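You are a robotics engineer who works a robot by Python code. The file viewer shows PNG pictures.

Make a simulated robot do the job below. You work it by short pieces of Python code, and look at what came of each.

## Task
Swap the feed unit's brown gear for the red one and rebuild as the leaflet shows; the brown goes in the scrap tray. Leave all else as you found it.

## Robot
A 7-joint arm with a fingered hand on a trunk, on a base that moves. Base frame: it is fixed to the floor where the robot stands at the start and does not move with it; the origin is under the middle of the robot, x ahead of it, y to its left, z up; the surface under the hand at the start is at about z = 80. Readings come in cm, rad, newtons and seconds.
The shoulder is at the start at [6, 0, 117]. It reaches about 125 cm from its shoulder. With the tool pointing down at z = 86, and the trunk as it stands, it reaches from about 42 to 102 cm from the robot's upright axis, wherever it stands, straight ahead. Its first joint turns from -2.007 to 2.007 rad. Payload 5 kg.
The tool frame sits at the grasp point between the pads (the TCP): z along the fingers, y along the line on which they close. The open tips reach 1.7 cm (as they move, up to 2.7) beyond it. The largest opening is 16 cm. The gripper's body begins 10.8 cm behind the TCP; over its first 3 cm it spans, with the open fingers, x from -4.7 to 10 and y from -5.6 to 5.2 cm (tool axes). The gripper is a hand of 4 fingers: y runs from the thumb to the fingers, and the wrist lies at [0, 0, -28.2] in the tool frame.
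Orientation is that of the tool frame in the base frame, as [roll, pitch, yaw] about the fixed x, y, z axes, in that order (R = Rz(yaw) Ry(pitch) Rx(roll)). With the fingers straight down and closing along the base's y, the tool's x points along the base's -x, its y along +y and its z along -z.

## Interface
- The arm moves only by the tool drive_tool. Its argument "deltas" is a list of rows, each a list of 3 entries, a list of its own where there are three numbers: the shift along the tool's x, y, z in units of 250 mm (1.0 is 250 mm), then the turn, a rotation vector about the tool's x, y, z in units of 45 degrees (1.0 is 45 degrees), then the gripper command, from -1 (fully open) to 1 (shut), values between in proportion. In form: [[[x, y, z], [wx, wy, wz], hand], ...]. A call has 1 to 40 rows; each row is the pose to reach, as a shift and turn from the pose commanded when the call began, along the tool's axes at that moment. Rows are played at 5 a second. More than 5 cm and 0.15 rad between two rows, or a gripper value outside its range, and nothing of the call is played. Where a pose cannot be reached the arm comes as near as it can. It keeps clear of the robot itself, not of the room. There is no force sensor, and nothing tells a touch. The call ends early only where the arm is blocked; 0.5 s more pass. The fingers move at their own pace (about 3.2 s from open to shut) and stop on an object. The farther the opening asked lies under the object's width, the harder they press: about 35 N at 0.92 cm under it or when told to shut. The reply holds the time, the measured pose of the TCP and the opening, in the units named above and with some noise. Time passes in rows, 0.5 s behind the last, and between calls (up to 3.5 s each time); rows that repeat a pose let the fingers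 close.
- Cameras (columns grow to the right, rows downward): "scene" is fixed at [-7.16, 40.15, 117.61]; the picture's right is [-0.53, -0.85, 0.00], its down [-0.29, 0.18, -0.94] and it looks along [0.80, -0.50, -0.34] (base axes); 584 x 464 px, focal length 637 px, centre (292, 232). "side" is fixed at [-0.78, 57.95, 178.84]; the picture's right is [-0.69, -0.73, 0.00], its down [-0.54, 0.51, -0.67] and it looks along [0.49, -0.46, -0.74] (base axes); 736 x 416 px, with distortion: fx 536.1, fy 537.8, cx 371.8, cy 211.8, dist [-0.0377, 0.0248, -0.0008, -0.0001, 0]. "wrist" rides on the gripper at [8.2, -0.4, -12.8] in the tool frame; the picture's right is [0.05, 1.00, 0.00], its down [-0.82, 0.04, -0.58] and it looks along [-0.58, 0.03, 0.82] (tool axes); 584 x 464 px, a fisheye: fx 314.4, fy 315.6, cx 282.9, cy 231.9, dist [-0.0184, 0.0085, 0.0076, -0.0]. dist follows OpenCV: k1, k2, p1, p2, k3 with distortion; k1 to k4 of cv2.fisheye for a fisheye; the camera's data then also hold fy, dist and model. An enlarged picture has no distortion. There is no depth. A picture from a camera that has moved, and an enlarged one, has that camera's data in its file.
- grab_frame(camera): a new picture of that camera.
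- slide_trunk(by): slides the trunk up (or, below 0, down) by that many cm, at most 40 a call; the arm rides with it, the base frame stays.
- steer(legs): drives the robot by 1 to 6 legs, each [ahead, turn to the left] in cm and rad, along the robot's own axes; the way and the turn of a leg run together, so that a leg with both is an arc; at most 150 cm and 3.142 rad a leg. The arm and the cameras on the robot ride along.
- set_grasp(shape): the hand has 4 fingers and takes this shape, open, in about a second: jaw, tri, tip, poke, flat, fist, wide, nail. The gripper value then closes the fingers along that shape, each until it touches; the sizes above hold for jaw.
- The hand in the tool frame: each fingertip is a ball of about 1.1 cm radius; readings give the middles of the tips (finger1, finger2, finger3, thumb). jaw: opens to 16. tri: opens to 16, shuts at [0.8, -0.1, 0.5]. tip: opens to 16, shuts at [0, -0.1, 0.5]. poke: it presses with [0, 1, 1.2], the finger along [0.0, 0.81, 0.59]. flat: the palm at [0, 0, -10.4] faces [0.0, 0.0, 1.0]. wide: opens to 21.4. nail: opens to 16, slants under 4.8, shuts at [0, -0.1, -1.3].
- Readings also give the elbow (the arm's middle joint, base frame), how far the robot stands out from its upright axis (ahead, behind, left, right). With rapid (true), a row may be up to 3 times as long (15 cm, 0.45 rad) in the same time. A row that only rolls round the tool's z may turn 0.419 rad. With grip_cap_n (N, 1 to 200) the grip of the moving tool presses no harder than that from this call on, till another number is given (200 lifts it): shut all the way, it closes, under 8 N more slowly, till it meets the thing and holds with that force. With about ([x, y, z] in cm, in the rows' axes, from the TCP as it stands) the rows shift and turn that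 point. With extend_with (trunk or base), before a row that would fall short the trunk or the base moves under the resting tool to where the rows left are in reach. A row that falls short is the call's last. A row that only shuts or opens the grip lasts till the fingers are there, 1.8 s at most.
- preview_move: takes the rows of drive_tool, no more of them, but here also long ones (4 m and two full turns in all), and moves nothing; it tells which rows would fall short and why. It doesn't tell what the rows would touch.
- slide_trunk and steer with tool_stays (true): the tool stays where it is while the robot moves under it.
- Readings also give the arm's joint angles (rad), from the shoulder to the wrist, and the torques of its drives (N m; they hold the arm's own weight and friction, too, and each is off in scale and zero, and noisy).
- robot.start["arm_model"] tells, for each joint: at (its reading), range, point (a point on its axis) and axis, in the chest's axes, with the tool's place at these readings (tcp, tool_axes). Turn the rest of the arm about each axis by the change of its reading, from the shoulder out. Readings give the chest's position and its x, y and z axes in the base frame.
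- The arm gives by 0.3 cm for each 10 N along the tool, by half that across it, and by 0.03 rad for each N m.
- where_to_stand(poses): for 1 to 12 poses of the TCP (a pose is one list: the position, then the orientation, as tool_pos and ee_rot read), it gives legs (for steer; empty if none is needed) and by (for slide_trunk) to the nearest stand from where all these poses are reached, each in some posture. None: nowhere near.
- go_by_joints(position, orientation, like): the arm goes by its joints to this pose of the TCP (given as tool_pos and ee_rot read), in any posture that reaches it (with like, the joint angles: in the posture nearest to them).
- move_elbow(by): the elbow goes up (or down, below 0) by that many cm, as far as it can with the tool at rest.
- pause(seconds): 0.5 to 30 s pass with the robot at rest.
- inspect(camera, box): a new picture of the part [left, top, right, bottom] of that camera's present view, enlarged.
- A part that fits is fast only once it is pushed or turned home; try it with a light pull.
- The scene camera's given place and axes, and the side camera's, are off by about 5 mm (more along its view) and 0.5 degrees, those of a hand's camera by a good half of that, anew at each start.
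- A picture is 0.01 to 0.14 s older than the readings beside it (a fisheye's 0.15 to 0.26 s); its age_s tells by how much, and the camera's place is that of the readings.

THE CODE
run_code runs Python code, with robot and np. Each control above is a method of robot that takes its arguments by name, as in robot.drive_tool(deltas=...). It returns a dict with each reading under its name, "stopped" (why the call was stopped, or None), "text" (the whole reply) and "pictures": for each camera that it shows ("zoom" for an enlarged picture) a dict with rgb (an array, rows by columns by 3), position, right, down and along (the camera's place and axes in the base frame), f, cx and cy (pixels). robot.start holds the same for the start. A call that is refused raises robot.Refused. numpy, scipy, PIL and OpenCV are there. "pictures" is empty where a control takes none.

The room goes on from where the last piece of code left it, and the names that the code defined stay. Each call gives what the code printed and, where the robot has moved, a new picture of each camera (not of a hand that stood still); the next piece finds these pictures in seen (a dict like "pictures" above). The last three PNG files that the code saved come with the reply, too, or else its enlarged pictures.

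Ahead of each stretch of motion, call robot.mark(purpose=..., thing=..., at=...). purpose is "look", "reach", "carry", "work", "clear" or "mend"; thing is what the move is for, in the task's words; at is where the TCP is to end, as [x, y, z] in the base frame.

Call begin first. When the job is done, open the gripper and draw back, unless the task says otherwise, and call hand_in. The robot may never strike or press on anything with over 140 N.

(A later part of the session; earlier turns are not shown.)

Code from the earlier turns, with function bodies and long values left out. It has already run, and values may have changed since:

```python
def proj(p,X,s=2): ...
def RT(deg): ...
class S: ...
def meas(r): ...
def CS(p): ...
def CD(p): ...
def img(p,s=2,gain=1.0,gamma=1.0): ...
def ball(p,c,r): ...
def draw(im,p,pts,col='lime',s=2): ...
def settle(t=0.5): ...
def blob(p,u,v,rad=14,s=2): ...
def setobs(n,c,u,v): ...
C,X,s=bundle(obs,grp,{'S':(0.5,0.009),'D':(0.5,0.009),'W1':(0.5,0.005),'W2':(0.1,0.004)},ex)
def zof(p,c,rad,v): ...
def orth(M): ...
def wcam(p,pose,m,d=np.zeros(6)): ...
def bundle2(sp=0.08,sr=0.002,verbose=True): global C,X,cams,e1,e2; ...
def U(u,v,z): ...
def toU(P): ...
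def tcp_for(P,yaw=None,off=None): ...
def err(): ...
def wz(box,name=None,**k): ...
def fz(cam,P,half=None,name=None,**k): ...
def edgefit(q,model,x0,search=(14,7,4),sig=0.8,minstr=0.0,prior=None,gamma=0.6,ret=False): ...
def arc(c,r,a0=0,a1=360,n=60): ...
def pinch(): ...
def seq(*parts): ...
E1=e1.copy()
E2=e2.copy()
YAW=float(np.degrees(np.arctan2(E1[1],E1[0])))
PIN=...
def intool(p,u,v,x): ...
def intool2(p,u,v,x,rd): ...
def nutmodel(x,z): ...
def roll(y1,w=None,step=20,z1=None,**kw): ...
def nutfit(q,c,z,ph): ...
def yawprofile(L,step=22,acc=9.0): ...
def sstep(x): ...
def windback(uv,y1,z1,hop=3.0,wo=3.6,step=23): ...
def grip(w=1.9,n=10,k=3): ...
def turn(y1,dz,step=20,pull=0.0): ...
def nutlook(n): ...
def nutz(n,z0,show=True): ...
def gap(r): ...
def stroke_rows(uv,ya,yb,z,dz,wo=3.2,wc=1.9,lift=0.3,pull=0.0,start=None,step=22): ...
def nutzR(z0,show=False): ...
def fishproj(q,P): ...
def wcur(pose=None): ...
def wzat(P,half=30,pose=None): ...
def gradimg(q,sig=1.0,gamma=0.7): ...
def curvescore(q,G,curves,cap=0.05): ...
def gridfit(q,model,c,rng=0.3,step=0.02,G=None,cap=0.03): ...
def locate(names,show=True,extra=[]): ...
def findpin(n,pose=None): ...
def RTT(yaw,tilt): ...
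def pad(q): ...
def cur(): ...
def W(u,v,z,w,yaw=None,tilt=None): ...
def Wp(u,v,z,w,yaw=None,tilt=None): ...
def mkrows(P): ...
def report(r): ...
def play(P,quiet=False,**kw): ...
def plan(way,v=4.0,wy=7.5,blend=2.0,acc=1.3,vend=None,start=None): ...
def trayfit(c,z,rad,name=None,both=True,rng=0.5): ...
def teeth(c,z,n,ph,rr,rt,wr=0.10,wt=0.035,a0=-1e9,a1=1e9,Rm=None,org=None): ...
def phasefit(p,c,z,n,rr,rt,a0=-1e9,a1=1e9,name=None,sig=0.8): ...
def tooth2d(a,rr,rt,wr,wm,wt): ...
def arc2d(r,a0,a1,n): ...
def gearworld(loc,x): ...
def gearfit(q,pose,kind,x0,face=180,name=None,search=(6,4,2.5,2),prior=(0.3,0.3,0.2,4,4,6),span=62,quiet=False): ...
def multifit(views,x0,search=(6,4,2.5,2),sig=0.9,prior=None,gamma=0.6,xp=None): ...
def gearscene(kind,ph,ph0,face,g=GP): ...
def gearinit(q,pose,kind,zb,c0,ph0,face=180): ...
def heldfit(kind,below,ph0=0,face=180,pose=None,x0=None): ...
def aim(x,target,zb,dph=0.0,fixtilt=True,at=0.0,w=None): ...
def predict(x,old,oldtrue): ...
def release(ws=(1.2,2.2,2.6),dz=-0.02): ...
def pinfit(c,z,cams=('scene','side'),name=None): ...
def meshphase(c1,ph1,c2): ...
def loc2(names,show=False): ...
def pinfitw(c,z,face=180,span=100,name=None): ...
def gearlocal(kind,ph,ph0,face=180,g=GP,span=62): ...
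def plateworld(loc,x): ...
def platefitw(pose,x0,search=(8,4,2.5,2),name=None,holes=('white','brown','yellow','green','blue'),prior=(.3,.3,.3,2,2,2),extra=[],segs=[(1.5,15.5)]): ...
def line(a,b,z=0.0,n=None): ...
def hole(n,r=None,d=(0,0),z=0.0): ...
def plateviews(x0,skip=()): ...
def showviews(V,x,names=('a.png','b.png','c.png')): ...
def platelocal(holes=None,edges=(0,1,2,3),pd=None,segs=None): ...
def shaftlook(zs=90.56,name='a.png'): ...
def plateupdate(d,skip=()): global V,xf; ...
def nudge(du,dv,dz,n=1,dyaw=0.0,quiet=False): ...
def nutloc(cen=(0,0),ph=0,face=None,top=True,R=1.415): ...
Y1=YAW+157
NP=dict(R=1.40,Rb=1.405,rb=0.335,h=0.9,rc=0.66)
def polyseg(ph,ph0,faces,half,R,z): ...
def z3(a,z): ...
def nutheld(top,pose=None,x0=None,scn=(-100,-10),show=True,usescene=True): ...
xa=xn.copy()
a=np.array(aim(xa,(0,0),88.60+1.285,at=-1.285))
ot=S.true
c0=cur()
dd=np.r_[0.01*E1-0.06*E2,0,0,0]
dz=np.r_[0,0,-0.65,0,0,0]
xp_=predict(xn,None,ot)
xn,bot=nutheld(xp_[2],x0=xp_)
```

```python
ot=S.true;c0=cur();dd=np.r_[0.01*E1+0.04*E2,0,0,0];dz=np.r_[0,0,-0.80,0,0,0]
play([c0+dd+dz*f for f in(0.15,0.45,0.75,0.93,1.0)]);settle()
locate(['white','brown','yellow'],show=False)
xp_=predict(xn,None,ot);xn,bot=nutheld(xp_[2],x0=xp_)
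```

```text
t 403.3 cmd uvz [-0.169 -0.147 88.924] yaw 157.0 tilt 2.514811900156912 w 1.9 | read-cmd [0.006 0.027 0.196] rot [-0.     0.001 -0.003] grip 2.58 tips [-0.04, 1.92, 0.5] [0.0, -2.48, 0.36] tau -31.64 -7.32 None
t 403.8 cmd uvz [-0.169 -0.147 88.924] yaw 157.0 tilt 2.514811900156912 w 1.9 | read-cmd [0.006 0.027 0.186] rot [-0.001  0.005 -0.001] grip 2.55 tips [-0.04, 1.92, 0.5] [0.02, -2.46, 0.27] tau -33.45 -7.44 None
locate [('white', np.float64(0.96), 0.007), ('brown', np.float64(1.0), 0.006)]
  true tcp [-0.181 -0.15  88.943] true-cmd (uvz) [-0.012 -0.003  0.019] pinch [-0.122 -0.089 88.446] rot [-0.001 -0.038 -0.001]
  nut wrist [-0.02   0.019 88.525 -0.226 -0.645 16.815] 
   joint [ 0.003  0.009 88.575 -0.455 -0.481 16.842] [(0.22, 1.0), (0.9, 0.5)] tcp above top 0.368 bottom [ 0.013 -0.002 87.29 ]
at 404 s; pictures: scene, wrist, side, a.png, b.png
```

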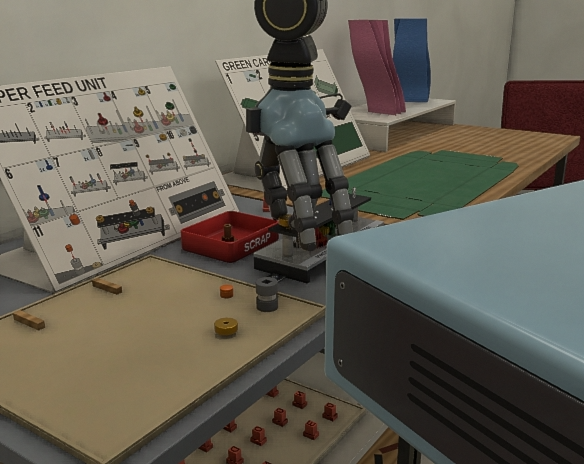

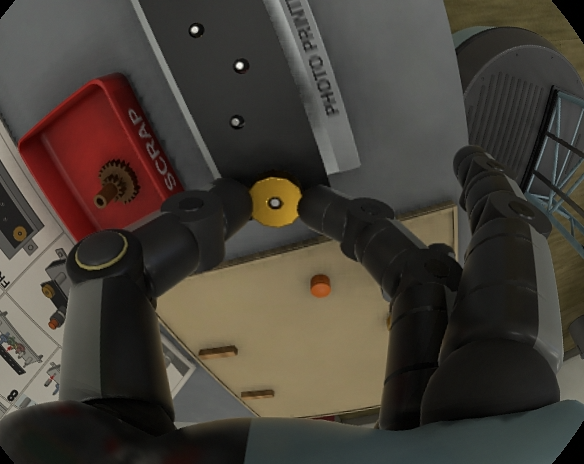

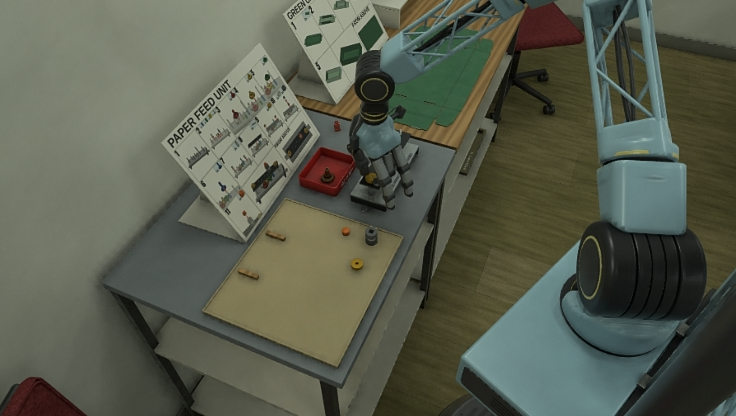

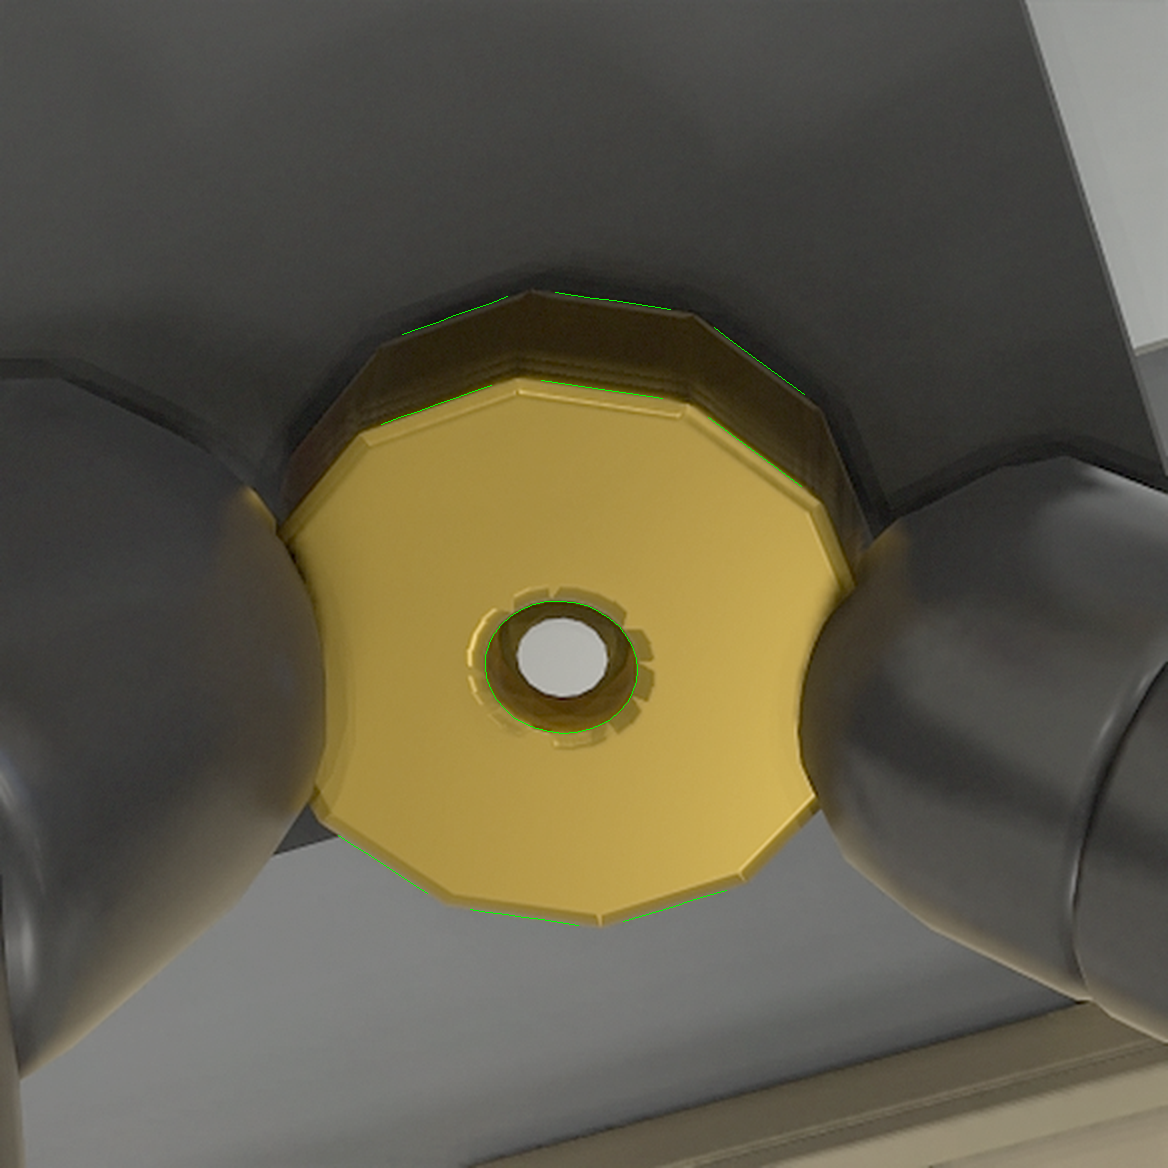

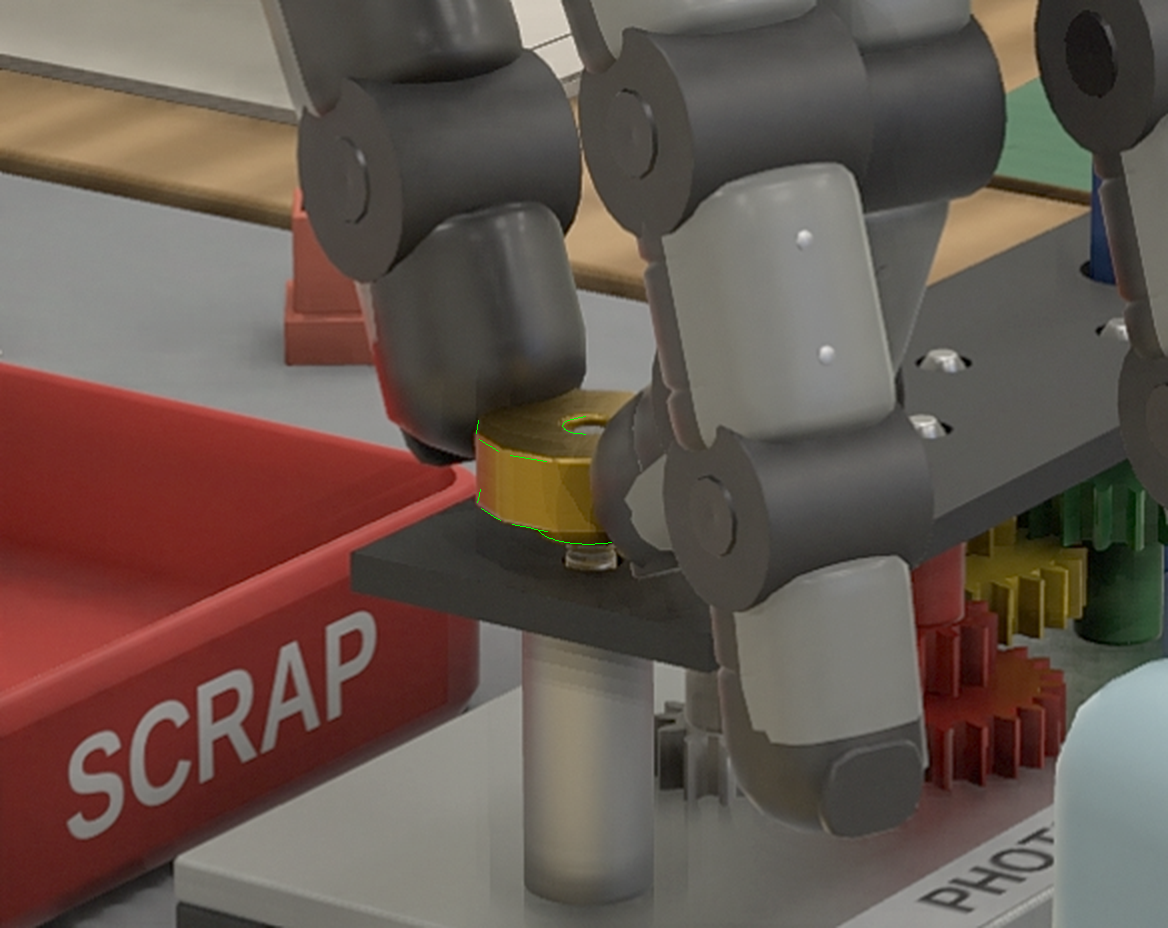

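```python
def screwrows(cen,ecc,ya,yb,za,zb,w,step=20,t0=0.0,t1=0.0,ecc1=None):
    """ecc: nut axis in the tool's x,y"""
    rows=[];ecc=np.array(ecc,float);ecc1=ecc if ecc1 is None else np.array(ecc1,float)
    for a in yawprofile(abs(yb-ya),step):
        yw=ya+(yb-ya)*a;s=sstep((a-0.3)/0.6);e=ecc+(ecc1-ecc)*s;P=U(cen[0],cen[1],za+(zb-za)*a)-RT(yw)@np.r_[e,0]
        rows.append([*P,yw,w,t0+(t1-t0)*s])
    return rows
ecc=(RT(S.yaw).T@(U(0,0,0)-S.p))[:2];print(ecc)
robot.mark(purpose='work',thing='nut',at=[float(a) for a in U(0,0,88.75)])
Y0=YAW-210;z0=S.p[2]
r=play(screwrows((0,0),ecc,S.yaw,Y0,z0-0.03,z0-0.15,1.9,step=14,t0=S.tilt,t1=0.0,ecc1=(0.06,-0.15)),rapid=True);TILT=0.0;settle()
print(gap(S.last))
locate(['white','brown','yellow'],show=False)
xn,bot=nutheld(88.48)
```

```text
[ 0.098 -0.201]
t 409.9 cmd uvz [-0.127 -0.1   88.774] yaw -210.0 tilt 0.0 w 1.9 | read-cmd [-0.     0.062  0.196] rot [-0.003 -0.001 -0.006] grip 2.61 tips [-0.01, 2.07, 0.48] [0.02, -2.46, 0.27] tau -33.79 -9.12 None
t 410.4 cmd uvz [-0.127 -0.1   88.774] yaw -210.0 tilt 0.0 w 1.9 | read-cmd [0.009 0.058 0.196] rot [-0.002 -0.003 -0.005] grip 2.61 tips [-0.01, 2.07, 0.48] [0.02, -2.46, 0.27] tau -32.94 -10.33 None
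4.529999999999999
locate [('white', np.float64(0.97), 0.002), ('brown', np.float64(0.98), 0.004), ('yellow', np.float64(0.99), 0.004)]
  true tcp [-0.144 -0.093 88.799] true-cmd (uvz) [-0.017  0.007  0.024] pinch [-0.086 -0.055 88.299] rot [-0.002 -0.003 -0.004]
  nut wrist [-0.019  0.017 88.425 -0.124 -0.706 10.904] 
   joint [ 0.026 -0.009 88.52  -0.833 -0.934 11.566] [(0.26, 0.9), (1.14, 0.42)] tcp above top 0.279 bottom [ 0.047 -0.028 87.235]
at 410 s; pictures: scene, wrist, side, a.png, b.png
```

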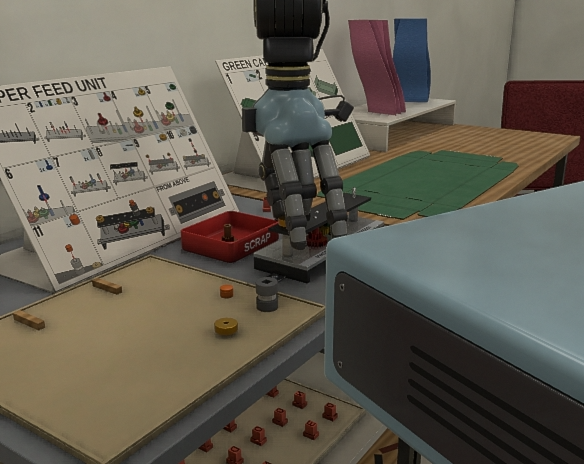

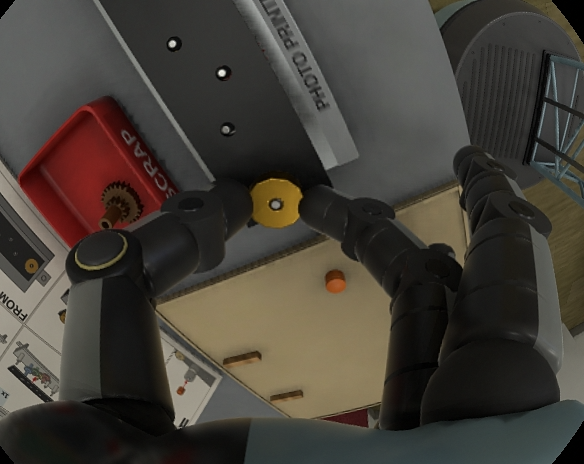

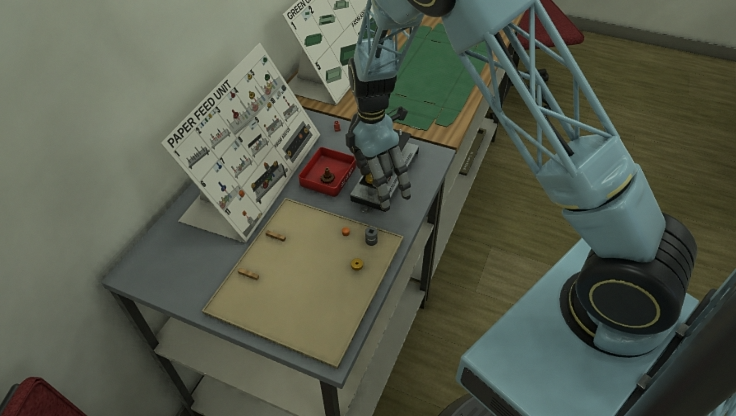

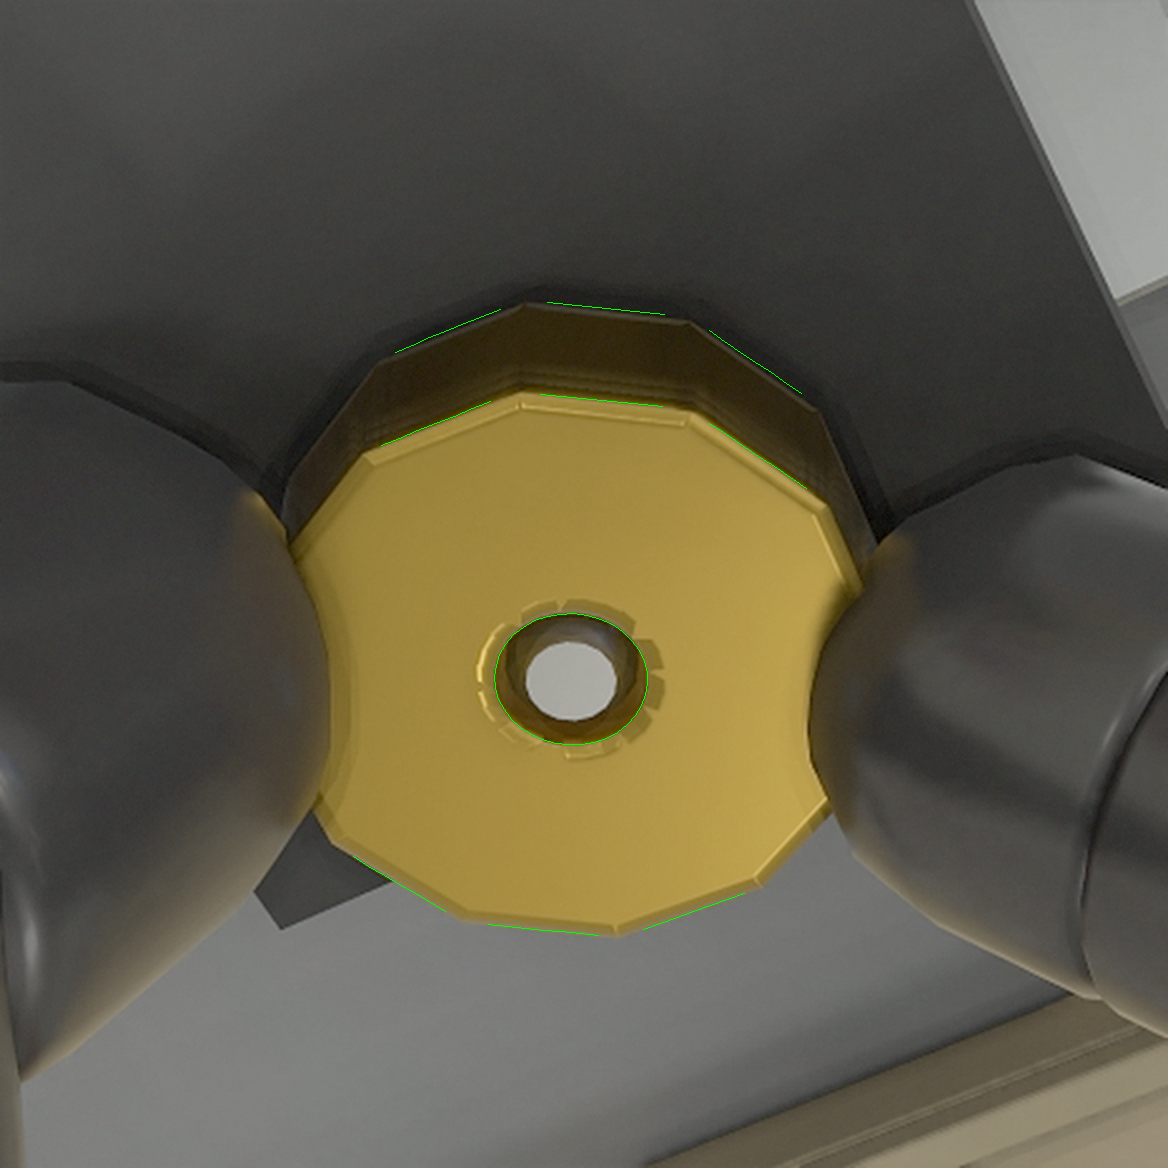

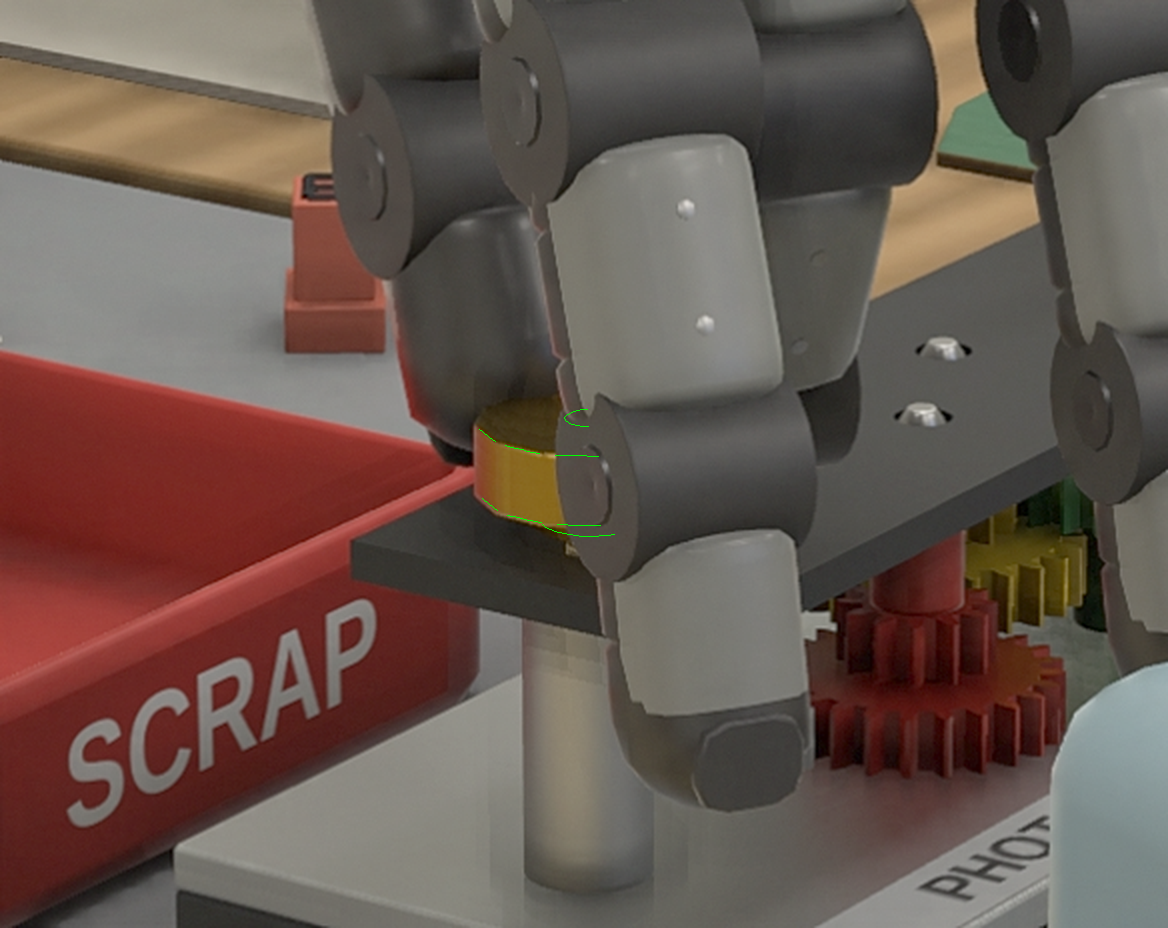

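```python
def nutdepth(n,z0,name=None):
    """height of the nut's top, from bore and rim against the stud's tip in the wrist picture"""
    pose=meas(S.last);c0=PIN[n];face=180+S.yaw-YAW
    q=wz([225,145,330,250]);c=wcam(q,pose,C['M']);G=gradimg(c,1.2)
    pm=lambda y:[arc(U(y[0],y[1],c0[2]),0.19,n=37)]
    a=np.asarray(c['rgb']).astype(float).min(2)
    def sc(y):
        uv=proj(c,np.vstack([arc(U(y[0],y[1],c0[2]),r_,n=12) for r_ in(0.08,0.15)]),1).astype(int);return curvescore(c,G,pm(y),0.05)+a[uv[:,1],uv[:,0]].min()/255
    cand=[(c0[0]+du,c0[1]+dv) for du in np.arange(-.35,.36,.02) for dv in np.arange(-.35,.36,.02)];t=max(cand,key=sc)
    t,_=multifit([(c,pm,1)],t,search=(4,2.5,2))
    mw0=lambda y,p0:polyseg(y,p0,[face+180],50,NP['R'],-0.02)+polyseg(y,p0,[face],50,NP['R'],-0.03)+polyseg(y,p0,[face],50,NP['Rb'],-NP['h'])+[z3(arc2d(NP['rb'],face+100,face+260,19),-0.02)]
    best=max(((curvescore(c,G,gearworld(mw0(p_,p_),[*t,z,0,0]),0.03),z,p_) for z in np.arange(z0-.2,z0+.21,.03) for p_ in np.arange(0,30,2.0)))
    m=lambda y:gearworld(mw0(y[1],best[2]),[t[0]+y[2],t[1]+y[3],y[0],0,0])
    y,st=multifit([(c,m,1)],[best[1],best[2],0,0],search=(5,3,2),prior=(1,10,.002,.002))
    if name:
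        im=img(c,gamma=0.6)
        for a_ in m(y)+pm(t): draw(im,c,a_)
        im.save(name)
    rel=(y[1]-(S.yaw-YAW))%30
    print('  nut top',round(y[0],3),'phase',round(y[1]%30,1),'in hand',round(rel,1),st,'stud in tool',np.round((pose[1].T@(U(t[0],t[1],c0[2])-pose[0]))[:2],2),'gap',round(gap(S.last),2));return y[0],y[1]%30,rel
ECC=(0.04,-0.12)
def cycleL(za,zb,ya=None,yb=None,n=11,step=20):
    ya=Y1 if ya is None else ya;yb=Y0 if yb is None else yb
    uv=toU(U(0,0,0)-RT(ya)@np.r_[ECC,0])[:2]
    windback(uv,ya,za)
    rows=[[*S.p,S.yaw,2.4,0],[*S.p,S.yaw,1.9,0],[*S.p,S.yaw,1.9,0],[*S.p,S.yaw,1.9,0]]+screwrows((0,0),ECC,ya,yb,za,zb,1.9,step=step)
    return play(rows,rapid=True,grip_cap_n=n)
zt=nutdepth('nutL',88.47)[0]
cycleL(88.80,88.70);zt2=nutdepth('nutL',zt-0.1,'a.png')[0]
if 0.06<zt-zt2<0.14 and 4.2<gap(S.last)<4.75:
    cycleL(88.74,88.68);zt3=nutdepth('nutL',zt2-0.1,'a.png')[0]
p=fz('scene',U(0,0,88),name='b.png',gamma=0.7)
```

```text
nut top 88.485 phase 12.1 in hand 12.1 [(0.36, 0.93)] stud in tool [-0.02 -0.17] gap 4.53
t 415.9 cmd uvz [-0.084 -0.095 88.8  ] yaw 157.0 tilt 0.0 w 3.2 | read-cmd [ 0.134  0.09  -0.1  ] rot [ 0.002 -0.001  0.   ] grip 3.18 tips [-0.01, 2.65, 0.63] [0.01, -2.85, 0.38] tau -34.88 -7.83 None
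t 421.9 cmd uvz [-0.095 -0.084 88.7  ] yaw -210.0 tilt 0.0 w 1.9 | read-cmd [ 0.168  0.134 -0.06 ] rot [ 0.001 -0.001 -0.006] grip 2.29 tips [0.06, 2.04, 0.45] [0.02, -2.26, 0.38] tau -35.9 -9.5 None
  nut top 88.386 phase 7.1 in hand 7.1 [(0.24, 1.0)] stud in tool [-0.01 -0.08] gap 4.3
t 427.7 cmd uvz [-0.084 -0.095 88.74 ] yaw 157.0 tilt 0.0 w 3.2 | read-cmd [0.097 0.105 0.09 ] rot [-0.002  0.002  0.004] grip 3.16 tips [-0.03, 2.63, 0.57] [0.04, -2.82, 0.4] tau -34.55 -7.78 None
t 433.4 cmd uvz [-0.095 -0.084 88.68 ] yaw -210.0 tilt 0.0 w 1.9 | read-cmd [-0.038  0.059  0.01 ] rot [ 0.002  0.    -0.007] grip 2.29 tips [0.0, 1.94, 0.54] [-0.02, -2.45, 0.41] tau -34.1 -8.28 None
  nut top 88.267 phase 4.8 in hand 4.8 [(0.25, 0.91)] stud in tool [-0.07 -0.14] gap 4.39
at 433 s; pictures: scene, wrist, side, a.png, b.png
```

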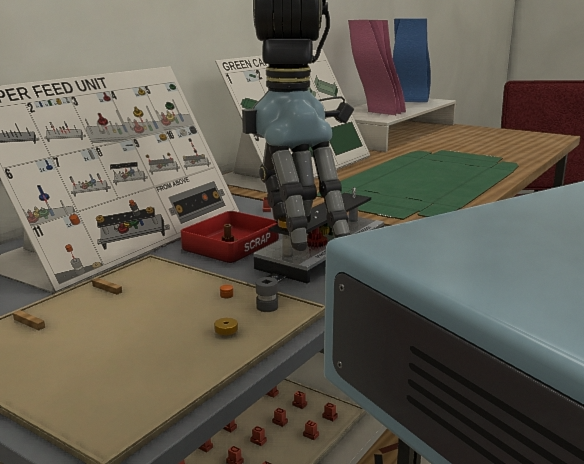

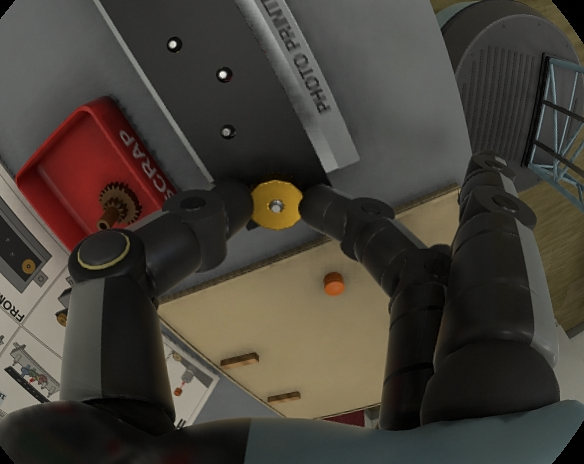

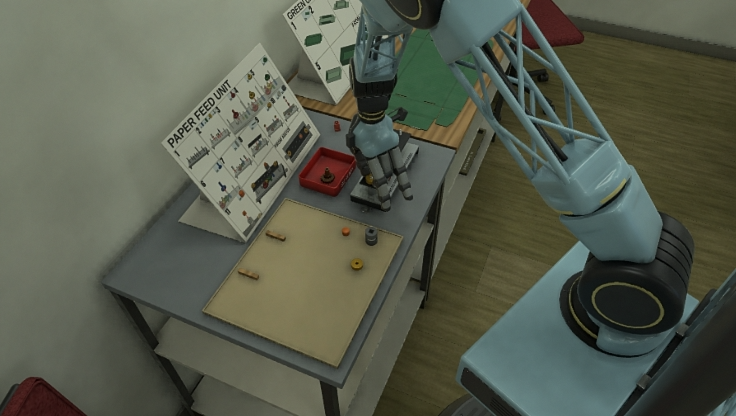

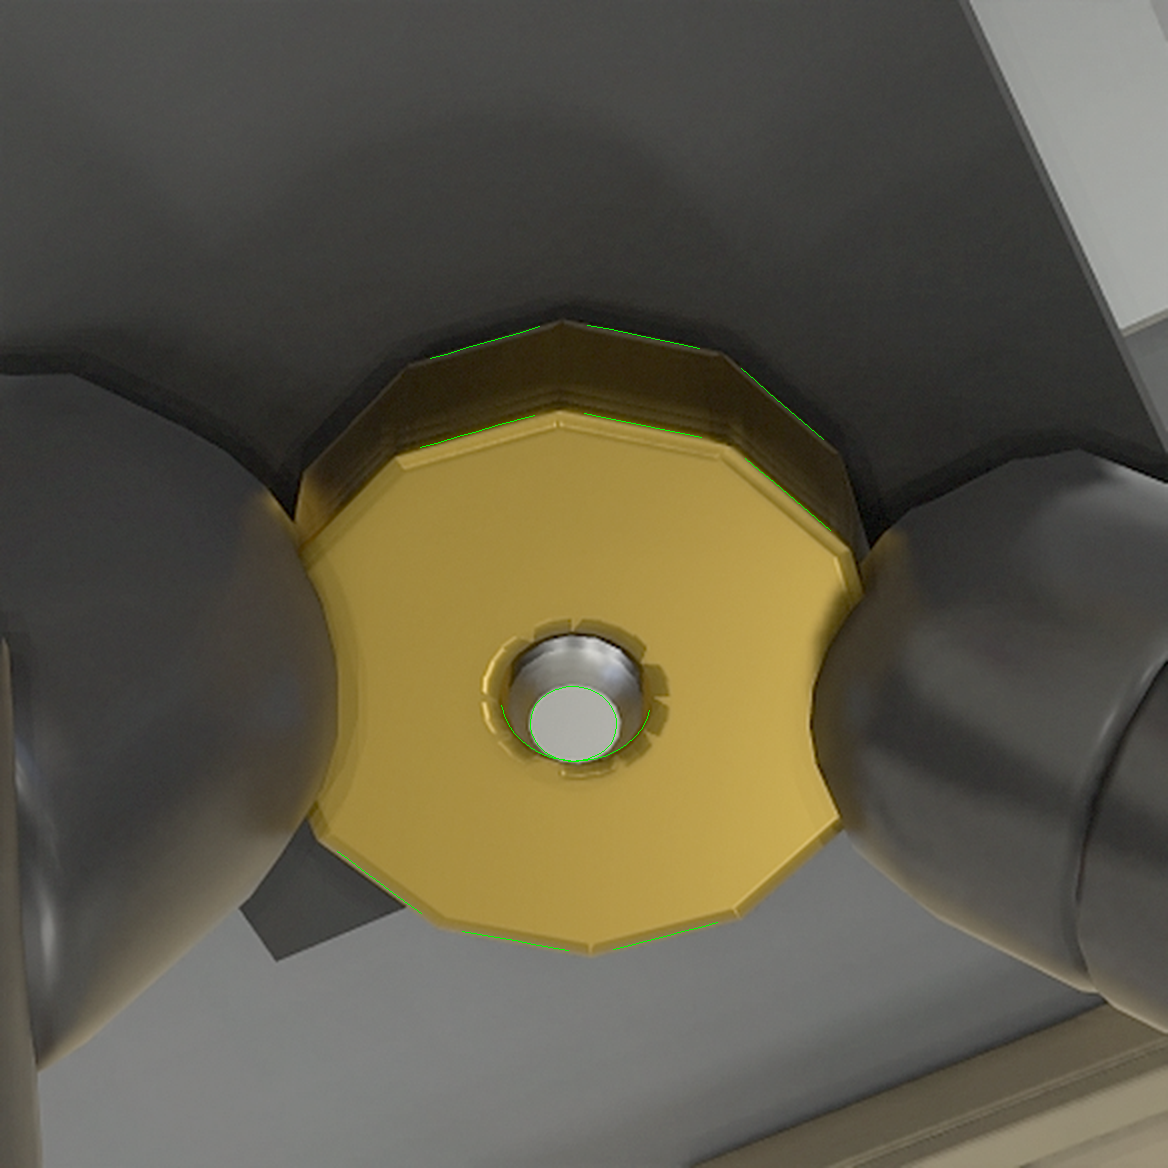

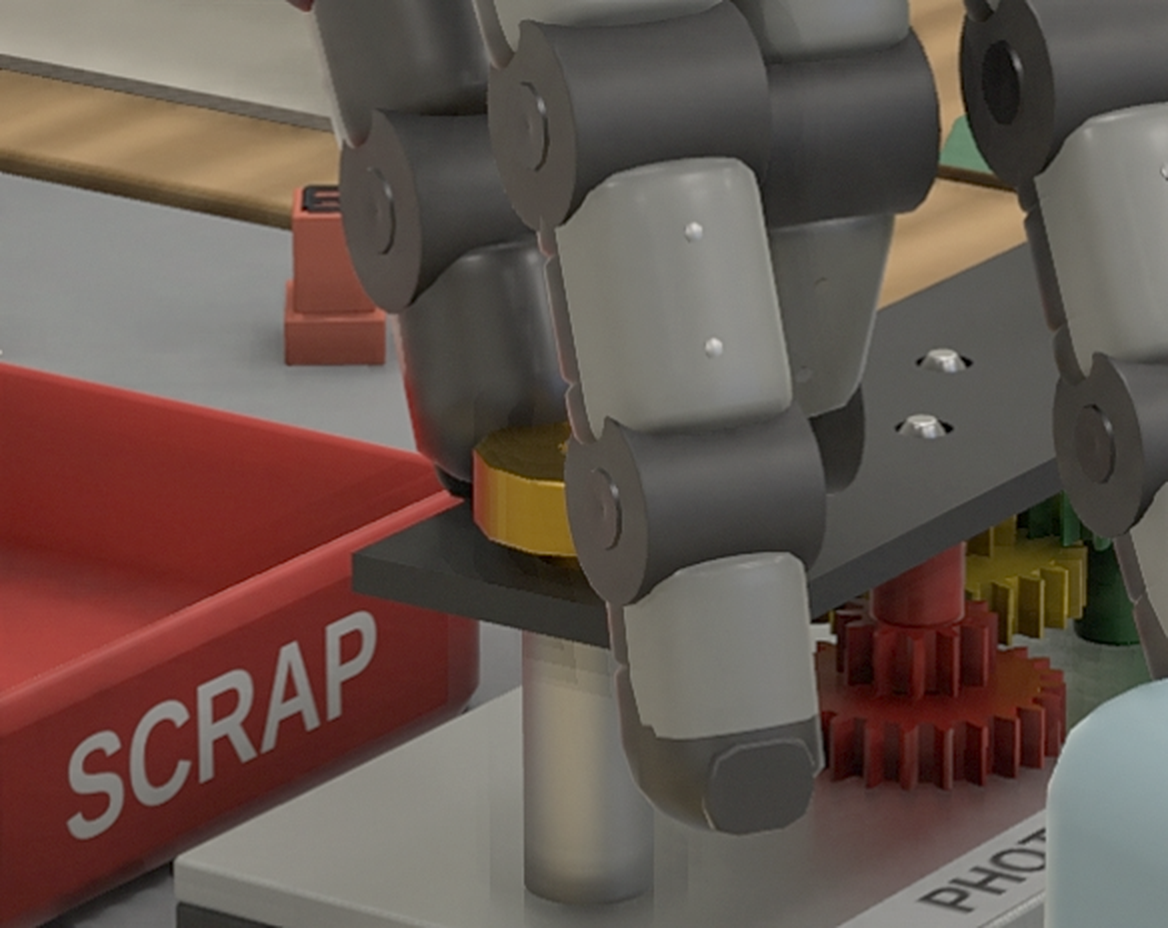

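```python
print([ (l[3]['fingertips'][0],l[3]['fingertips'][2]) for l in S.log[-5:]])
cycleL(88.72,88.68,yb=YAW-130,n=13);print(S.last['fingertips'])
zt4=nutdepth('nutL',zt3-0.08,'a.png')
p=fz('scene',U(0,0,88),name='b.png',gamma=0.7)
```

```text
[([3.02, 9.58, 0.46], [-3.06, 9.51, 0.5]), ([3.03, 12.29, -1.36], [-3.02, 12.21, -1.18]), ([2.94, 9.55, 0.33], [-2.97, 9.48, 0.37]), ([3.02, 12.18, -1.25], [-2.98, 12.5, -1.53]), ([3.03, 10.32, 0.22], [-2.99, 9.62, 0.47])]
t 438.9 cmd uvz [-0.084 -0.095 88.72 ] yaw 157.0 tilt 0.0 w 3.2 | read-cmd [-0.115 -0.032 -0.1  ] rot [-0.002  0.001  0.   ] grip 3.23 tips [-0.05, 2.64, 0.55] [0.01, -2.95, 0.44] tau -34.47 -7.62 None
t 444.3 cmd uvz [ 0.066 -0.108 88.68 ] yaw -130.0 tilt 0.0 w 1.9 | read-cmd [-0.078  0.009 -0.04 ] rot [-0.001 -0.004 -0.002] grip 2.55 tips [0.02, 2.08, 0.49] [0.03, -2.41, 0.33] tau -35.54 -11.08 None
[[3.05, 9.3, 0.56], [0.02, 2.08, 0.49], [-3.0, 9.35, 0.45], [0.03, -2.41, 0.33]]
  nut top 88.202 phase 23.4 in hand 3.4 [(0.45, 0.85)] stud in tool [-0.02 -0.11] gap 4.49
at 444 s; pictures: scene, wrist, side, a.png, b.png
```

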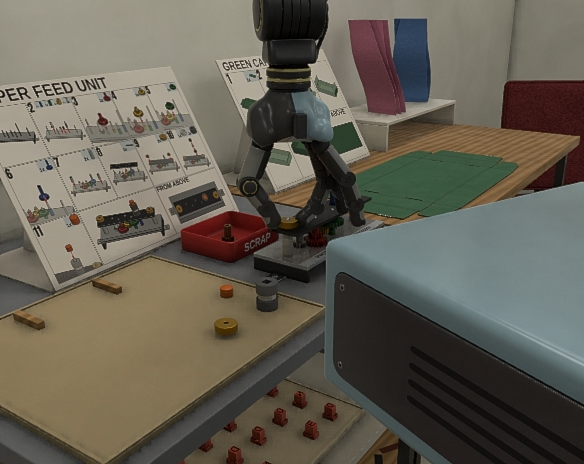

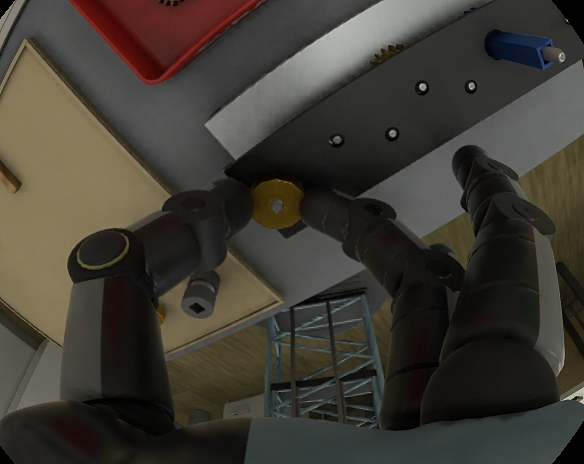

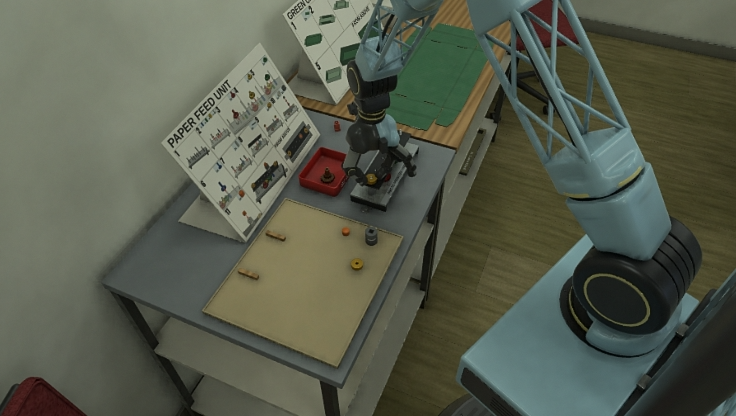

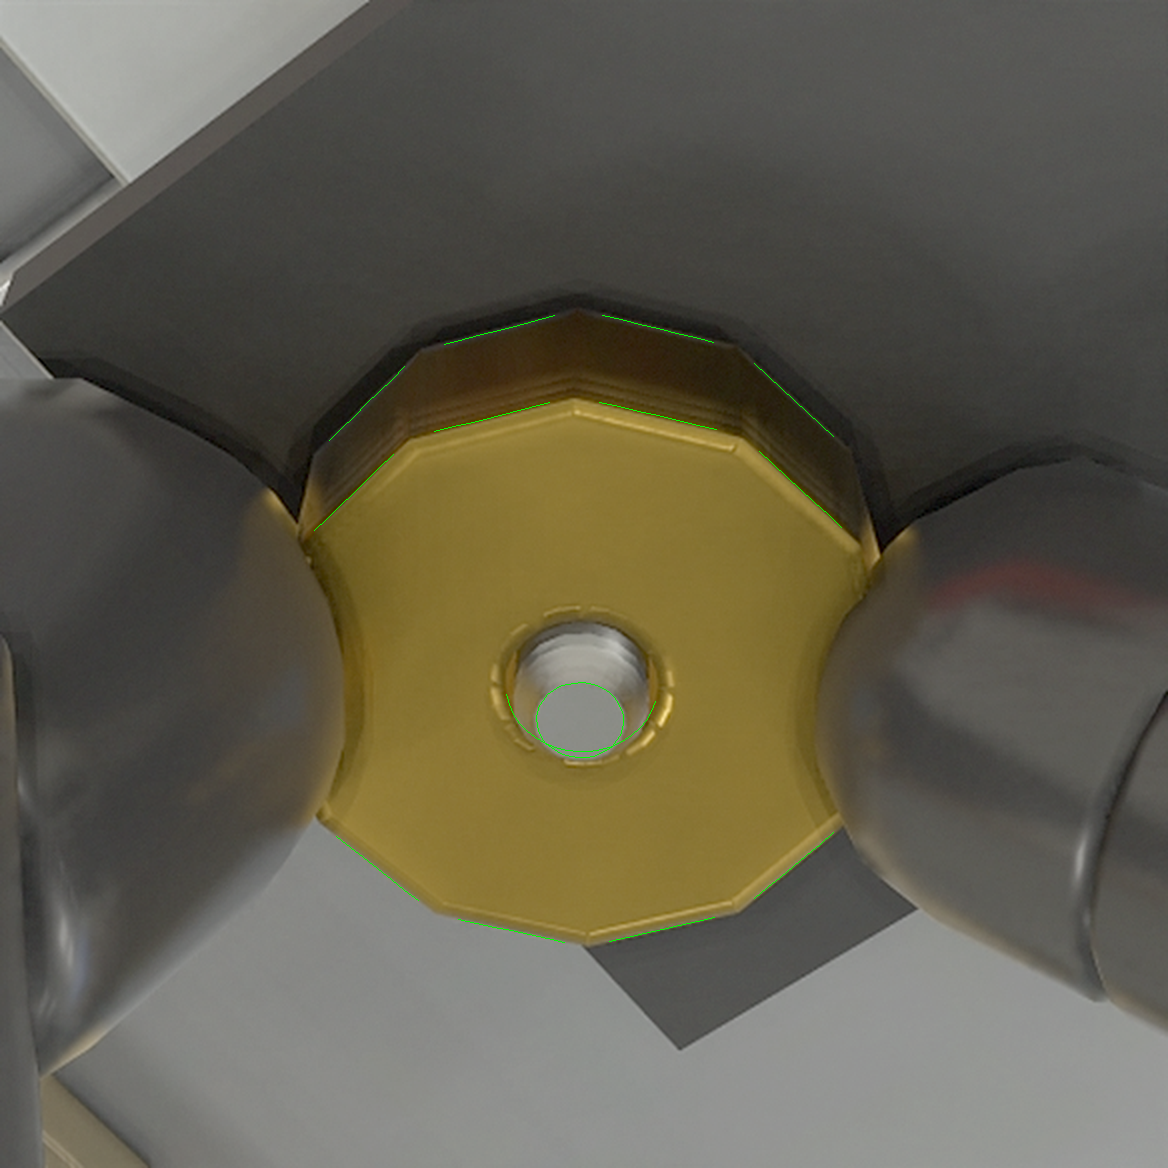

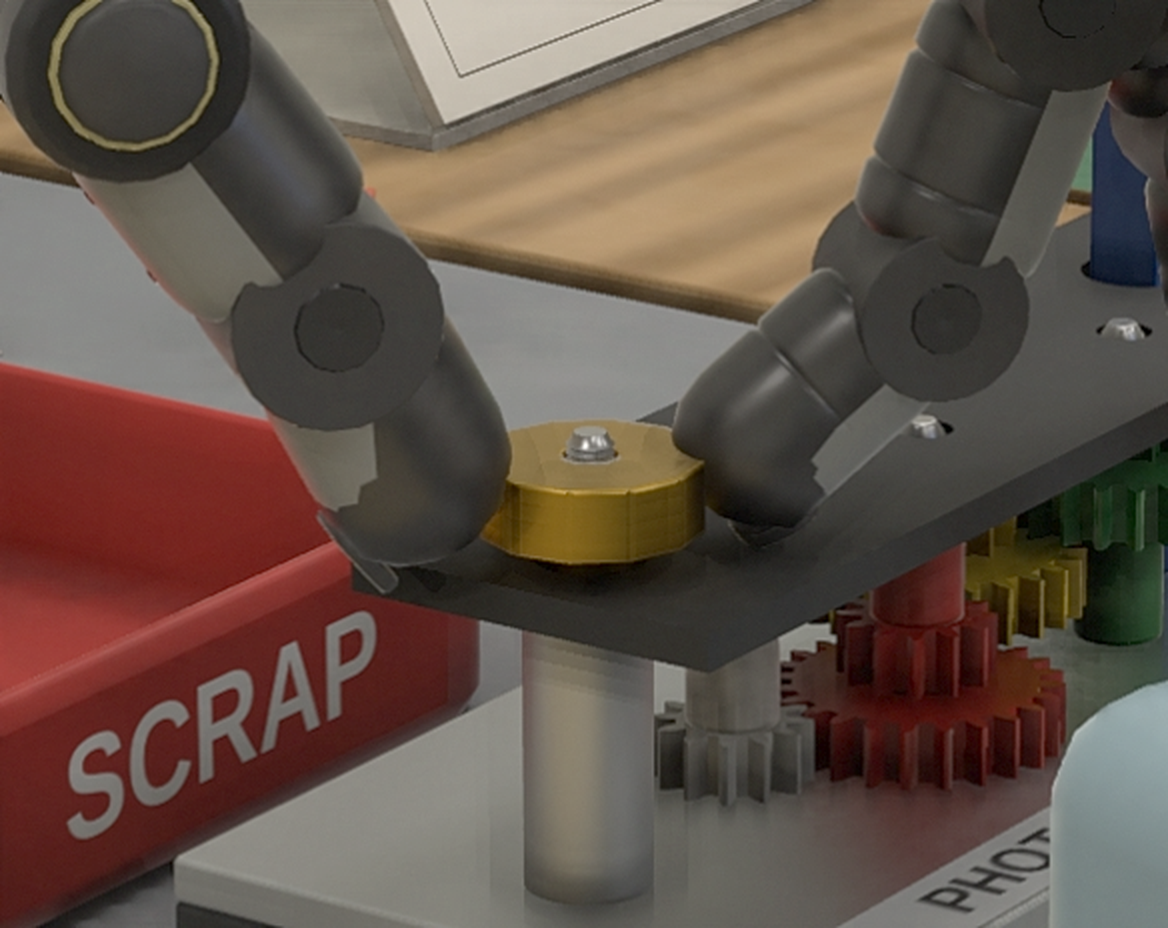

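```python
def turnon(cen,dy,step=9,z=None,n=None):
    z=S.p[2] if z is None else z;kw={} if n is None else dict(grip_cap_n=n)
    return play(screwrows(cen,ECC,S.yaw,S.yaw+dy,S.p[2],z,S.w,step=step),rapid=True,**kw)
prev=zt4
for k in range(2):
    turnon((0,0),-40);now=nutdepth('nutL',prev[0],'a.png');slip=(now[2]-prev[2]+15)%30-15;print('slip',round(slip,1));prev=now
    if abs(slip)>4 or not 4.1<gap(S.last)<4.8: break
p=fz('scene',U(0,0,88),name='b.png',gamma=0.7)
```

```text
t 445.7 cmd uvz [-0.019 -0.125 88.68 ] yaw -170.0 tilt 0.0 w 1.9 | read-cmd [-0.026  0.128  0.08 ] rot [-0.003 -0.001 -0.004] grip 2.52 tips [0.02, 2.08, 0.49] [0.03, -2.41, 0.33] tau -35.2 -8.36 None
  nut top 88.265 phase 14.2 in hand 4.2 [(0.37, 0.92)] stud in tool [-0.03 -0.13] gap 4.49
slip 0.8
t 447.2 cmd uvz [-0.095 -0.084 88.68 ] yaw -210.0 tilt 0.0 w 1.9 | read-cmd [-0.052  0.077 -0.03 ] rot [ 0.006 -0.     0.001] grip 2.49 tips [-0.04, 1.87, 0.47] [-0.06, -2.36, 0.46] tau -34.62 -9.47 None
  nut top 88.189 phase 5.4 in hand 5.4 [(0.24, 0.89)] stud in tool [ 0.02 -0.17] gap 4.23
slip 1.2
at 447 s; pictures: scene, wrist, side, a.png, b.png
```

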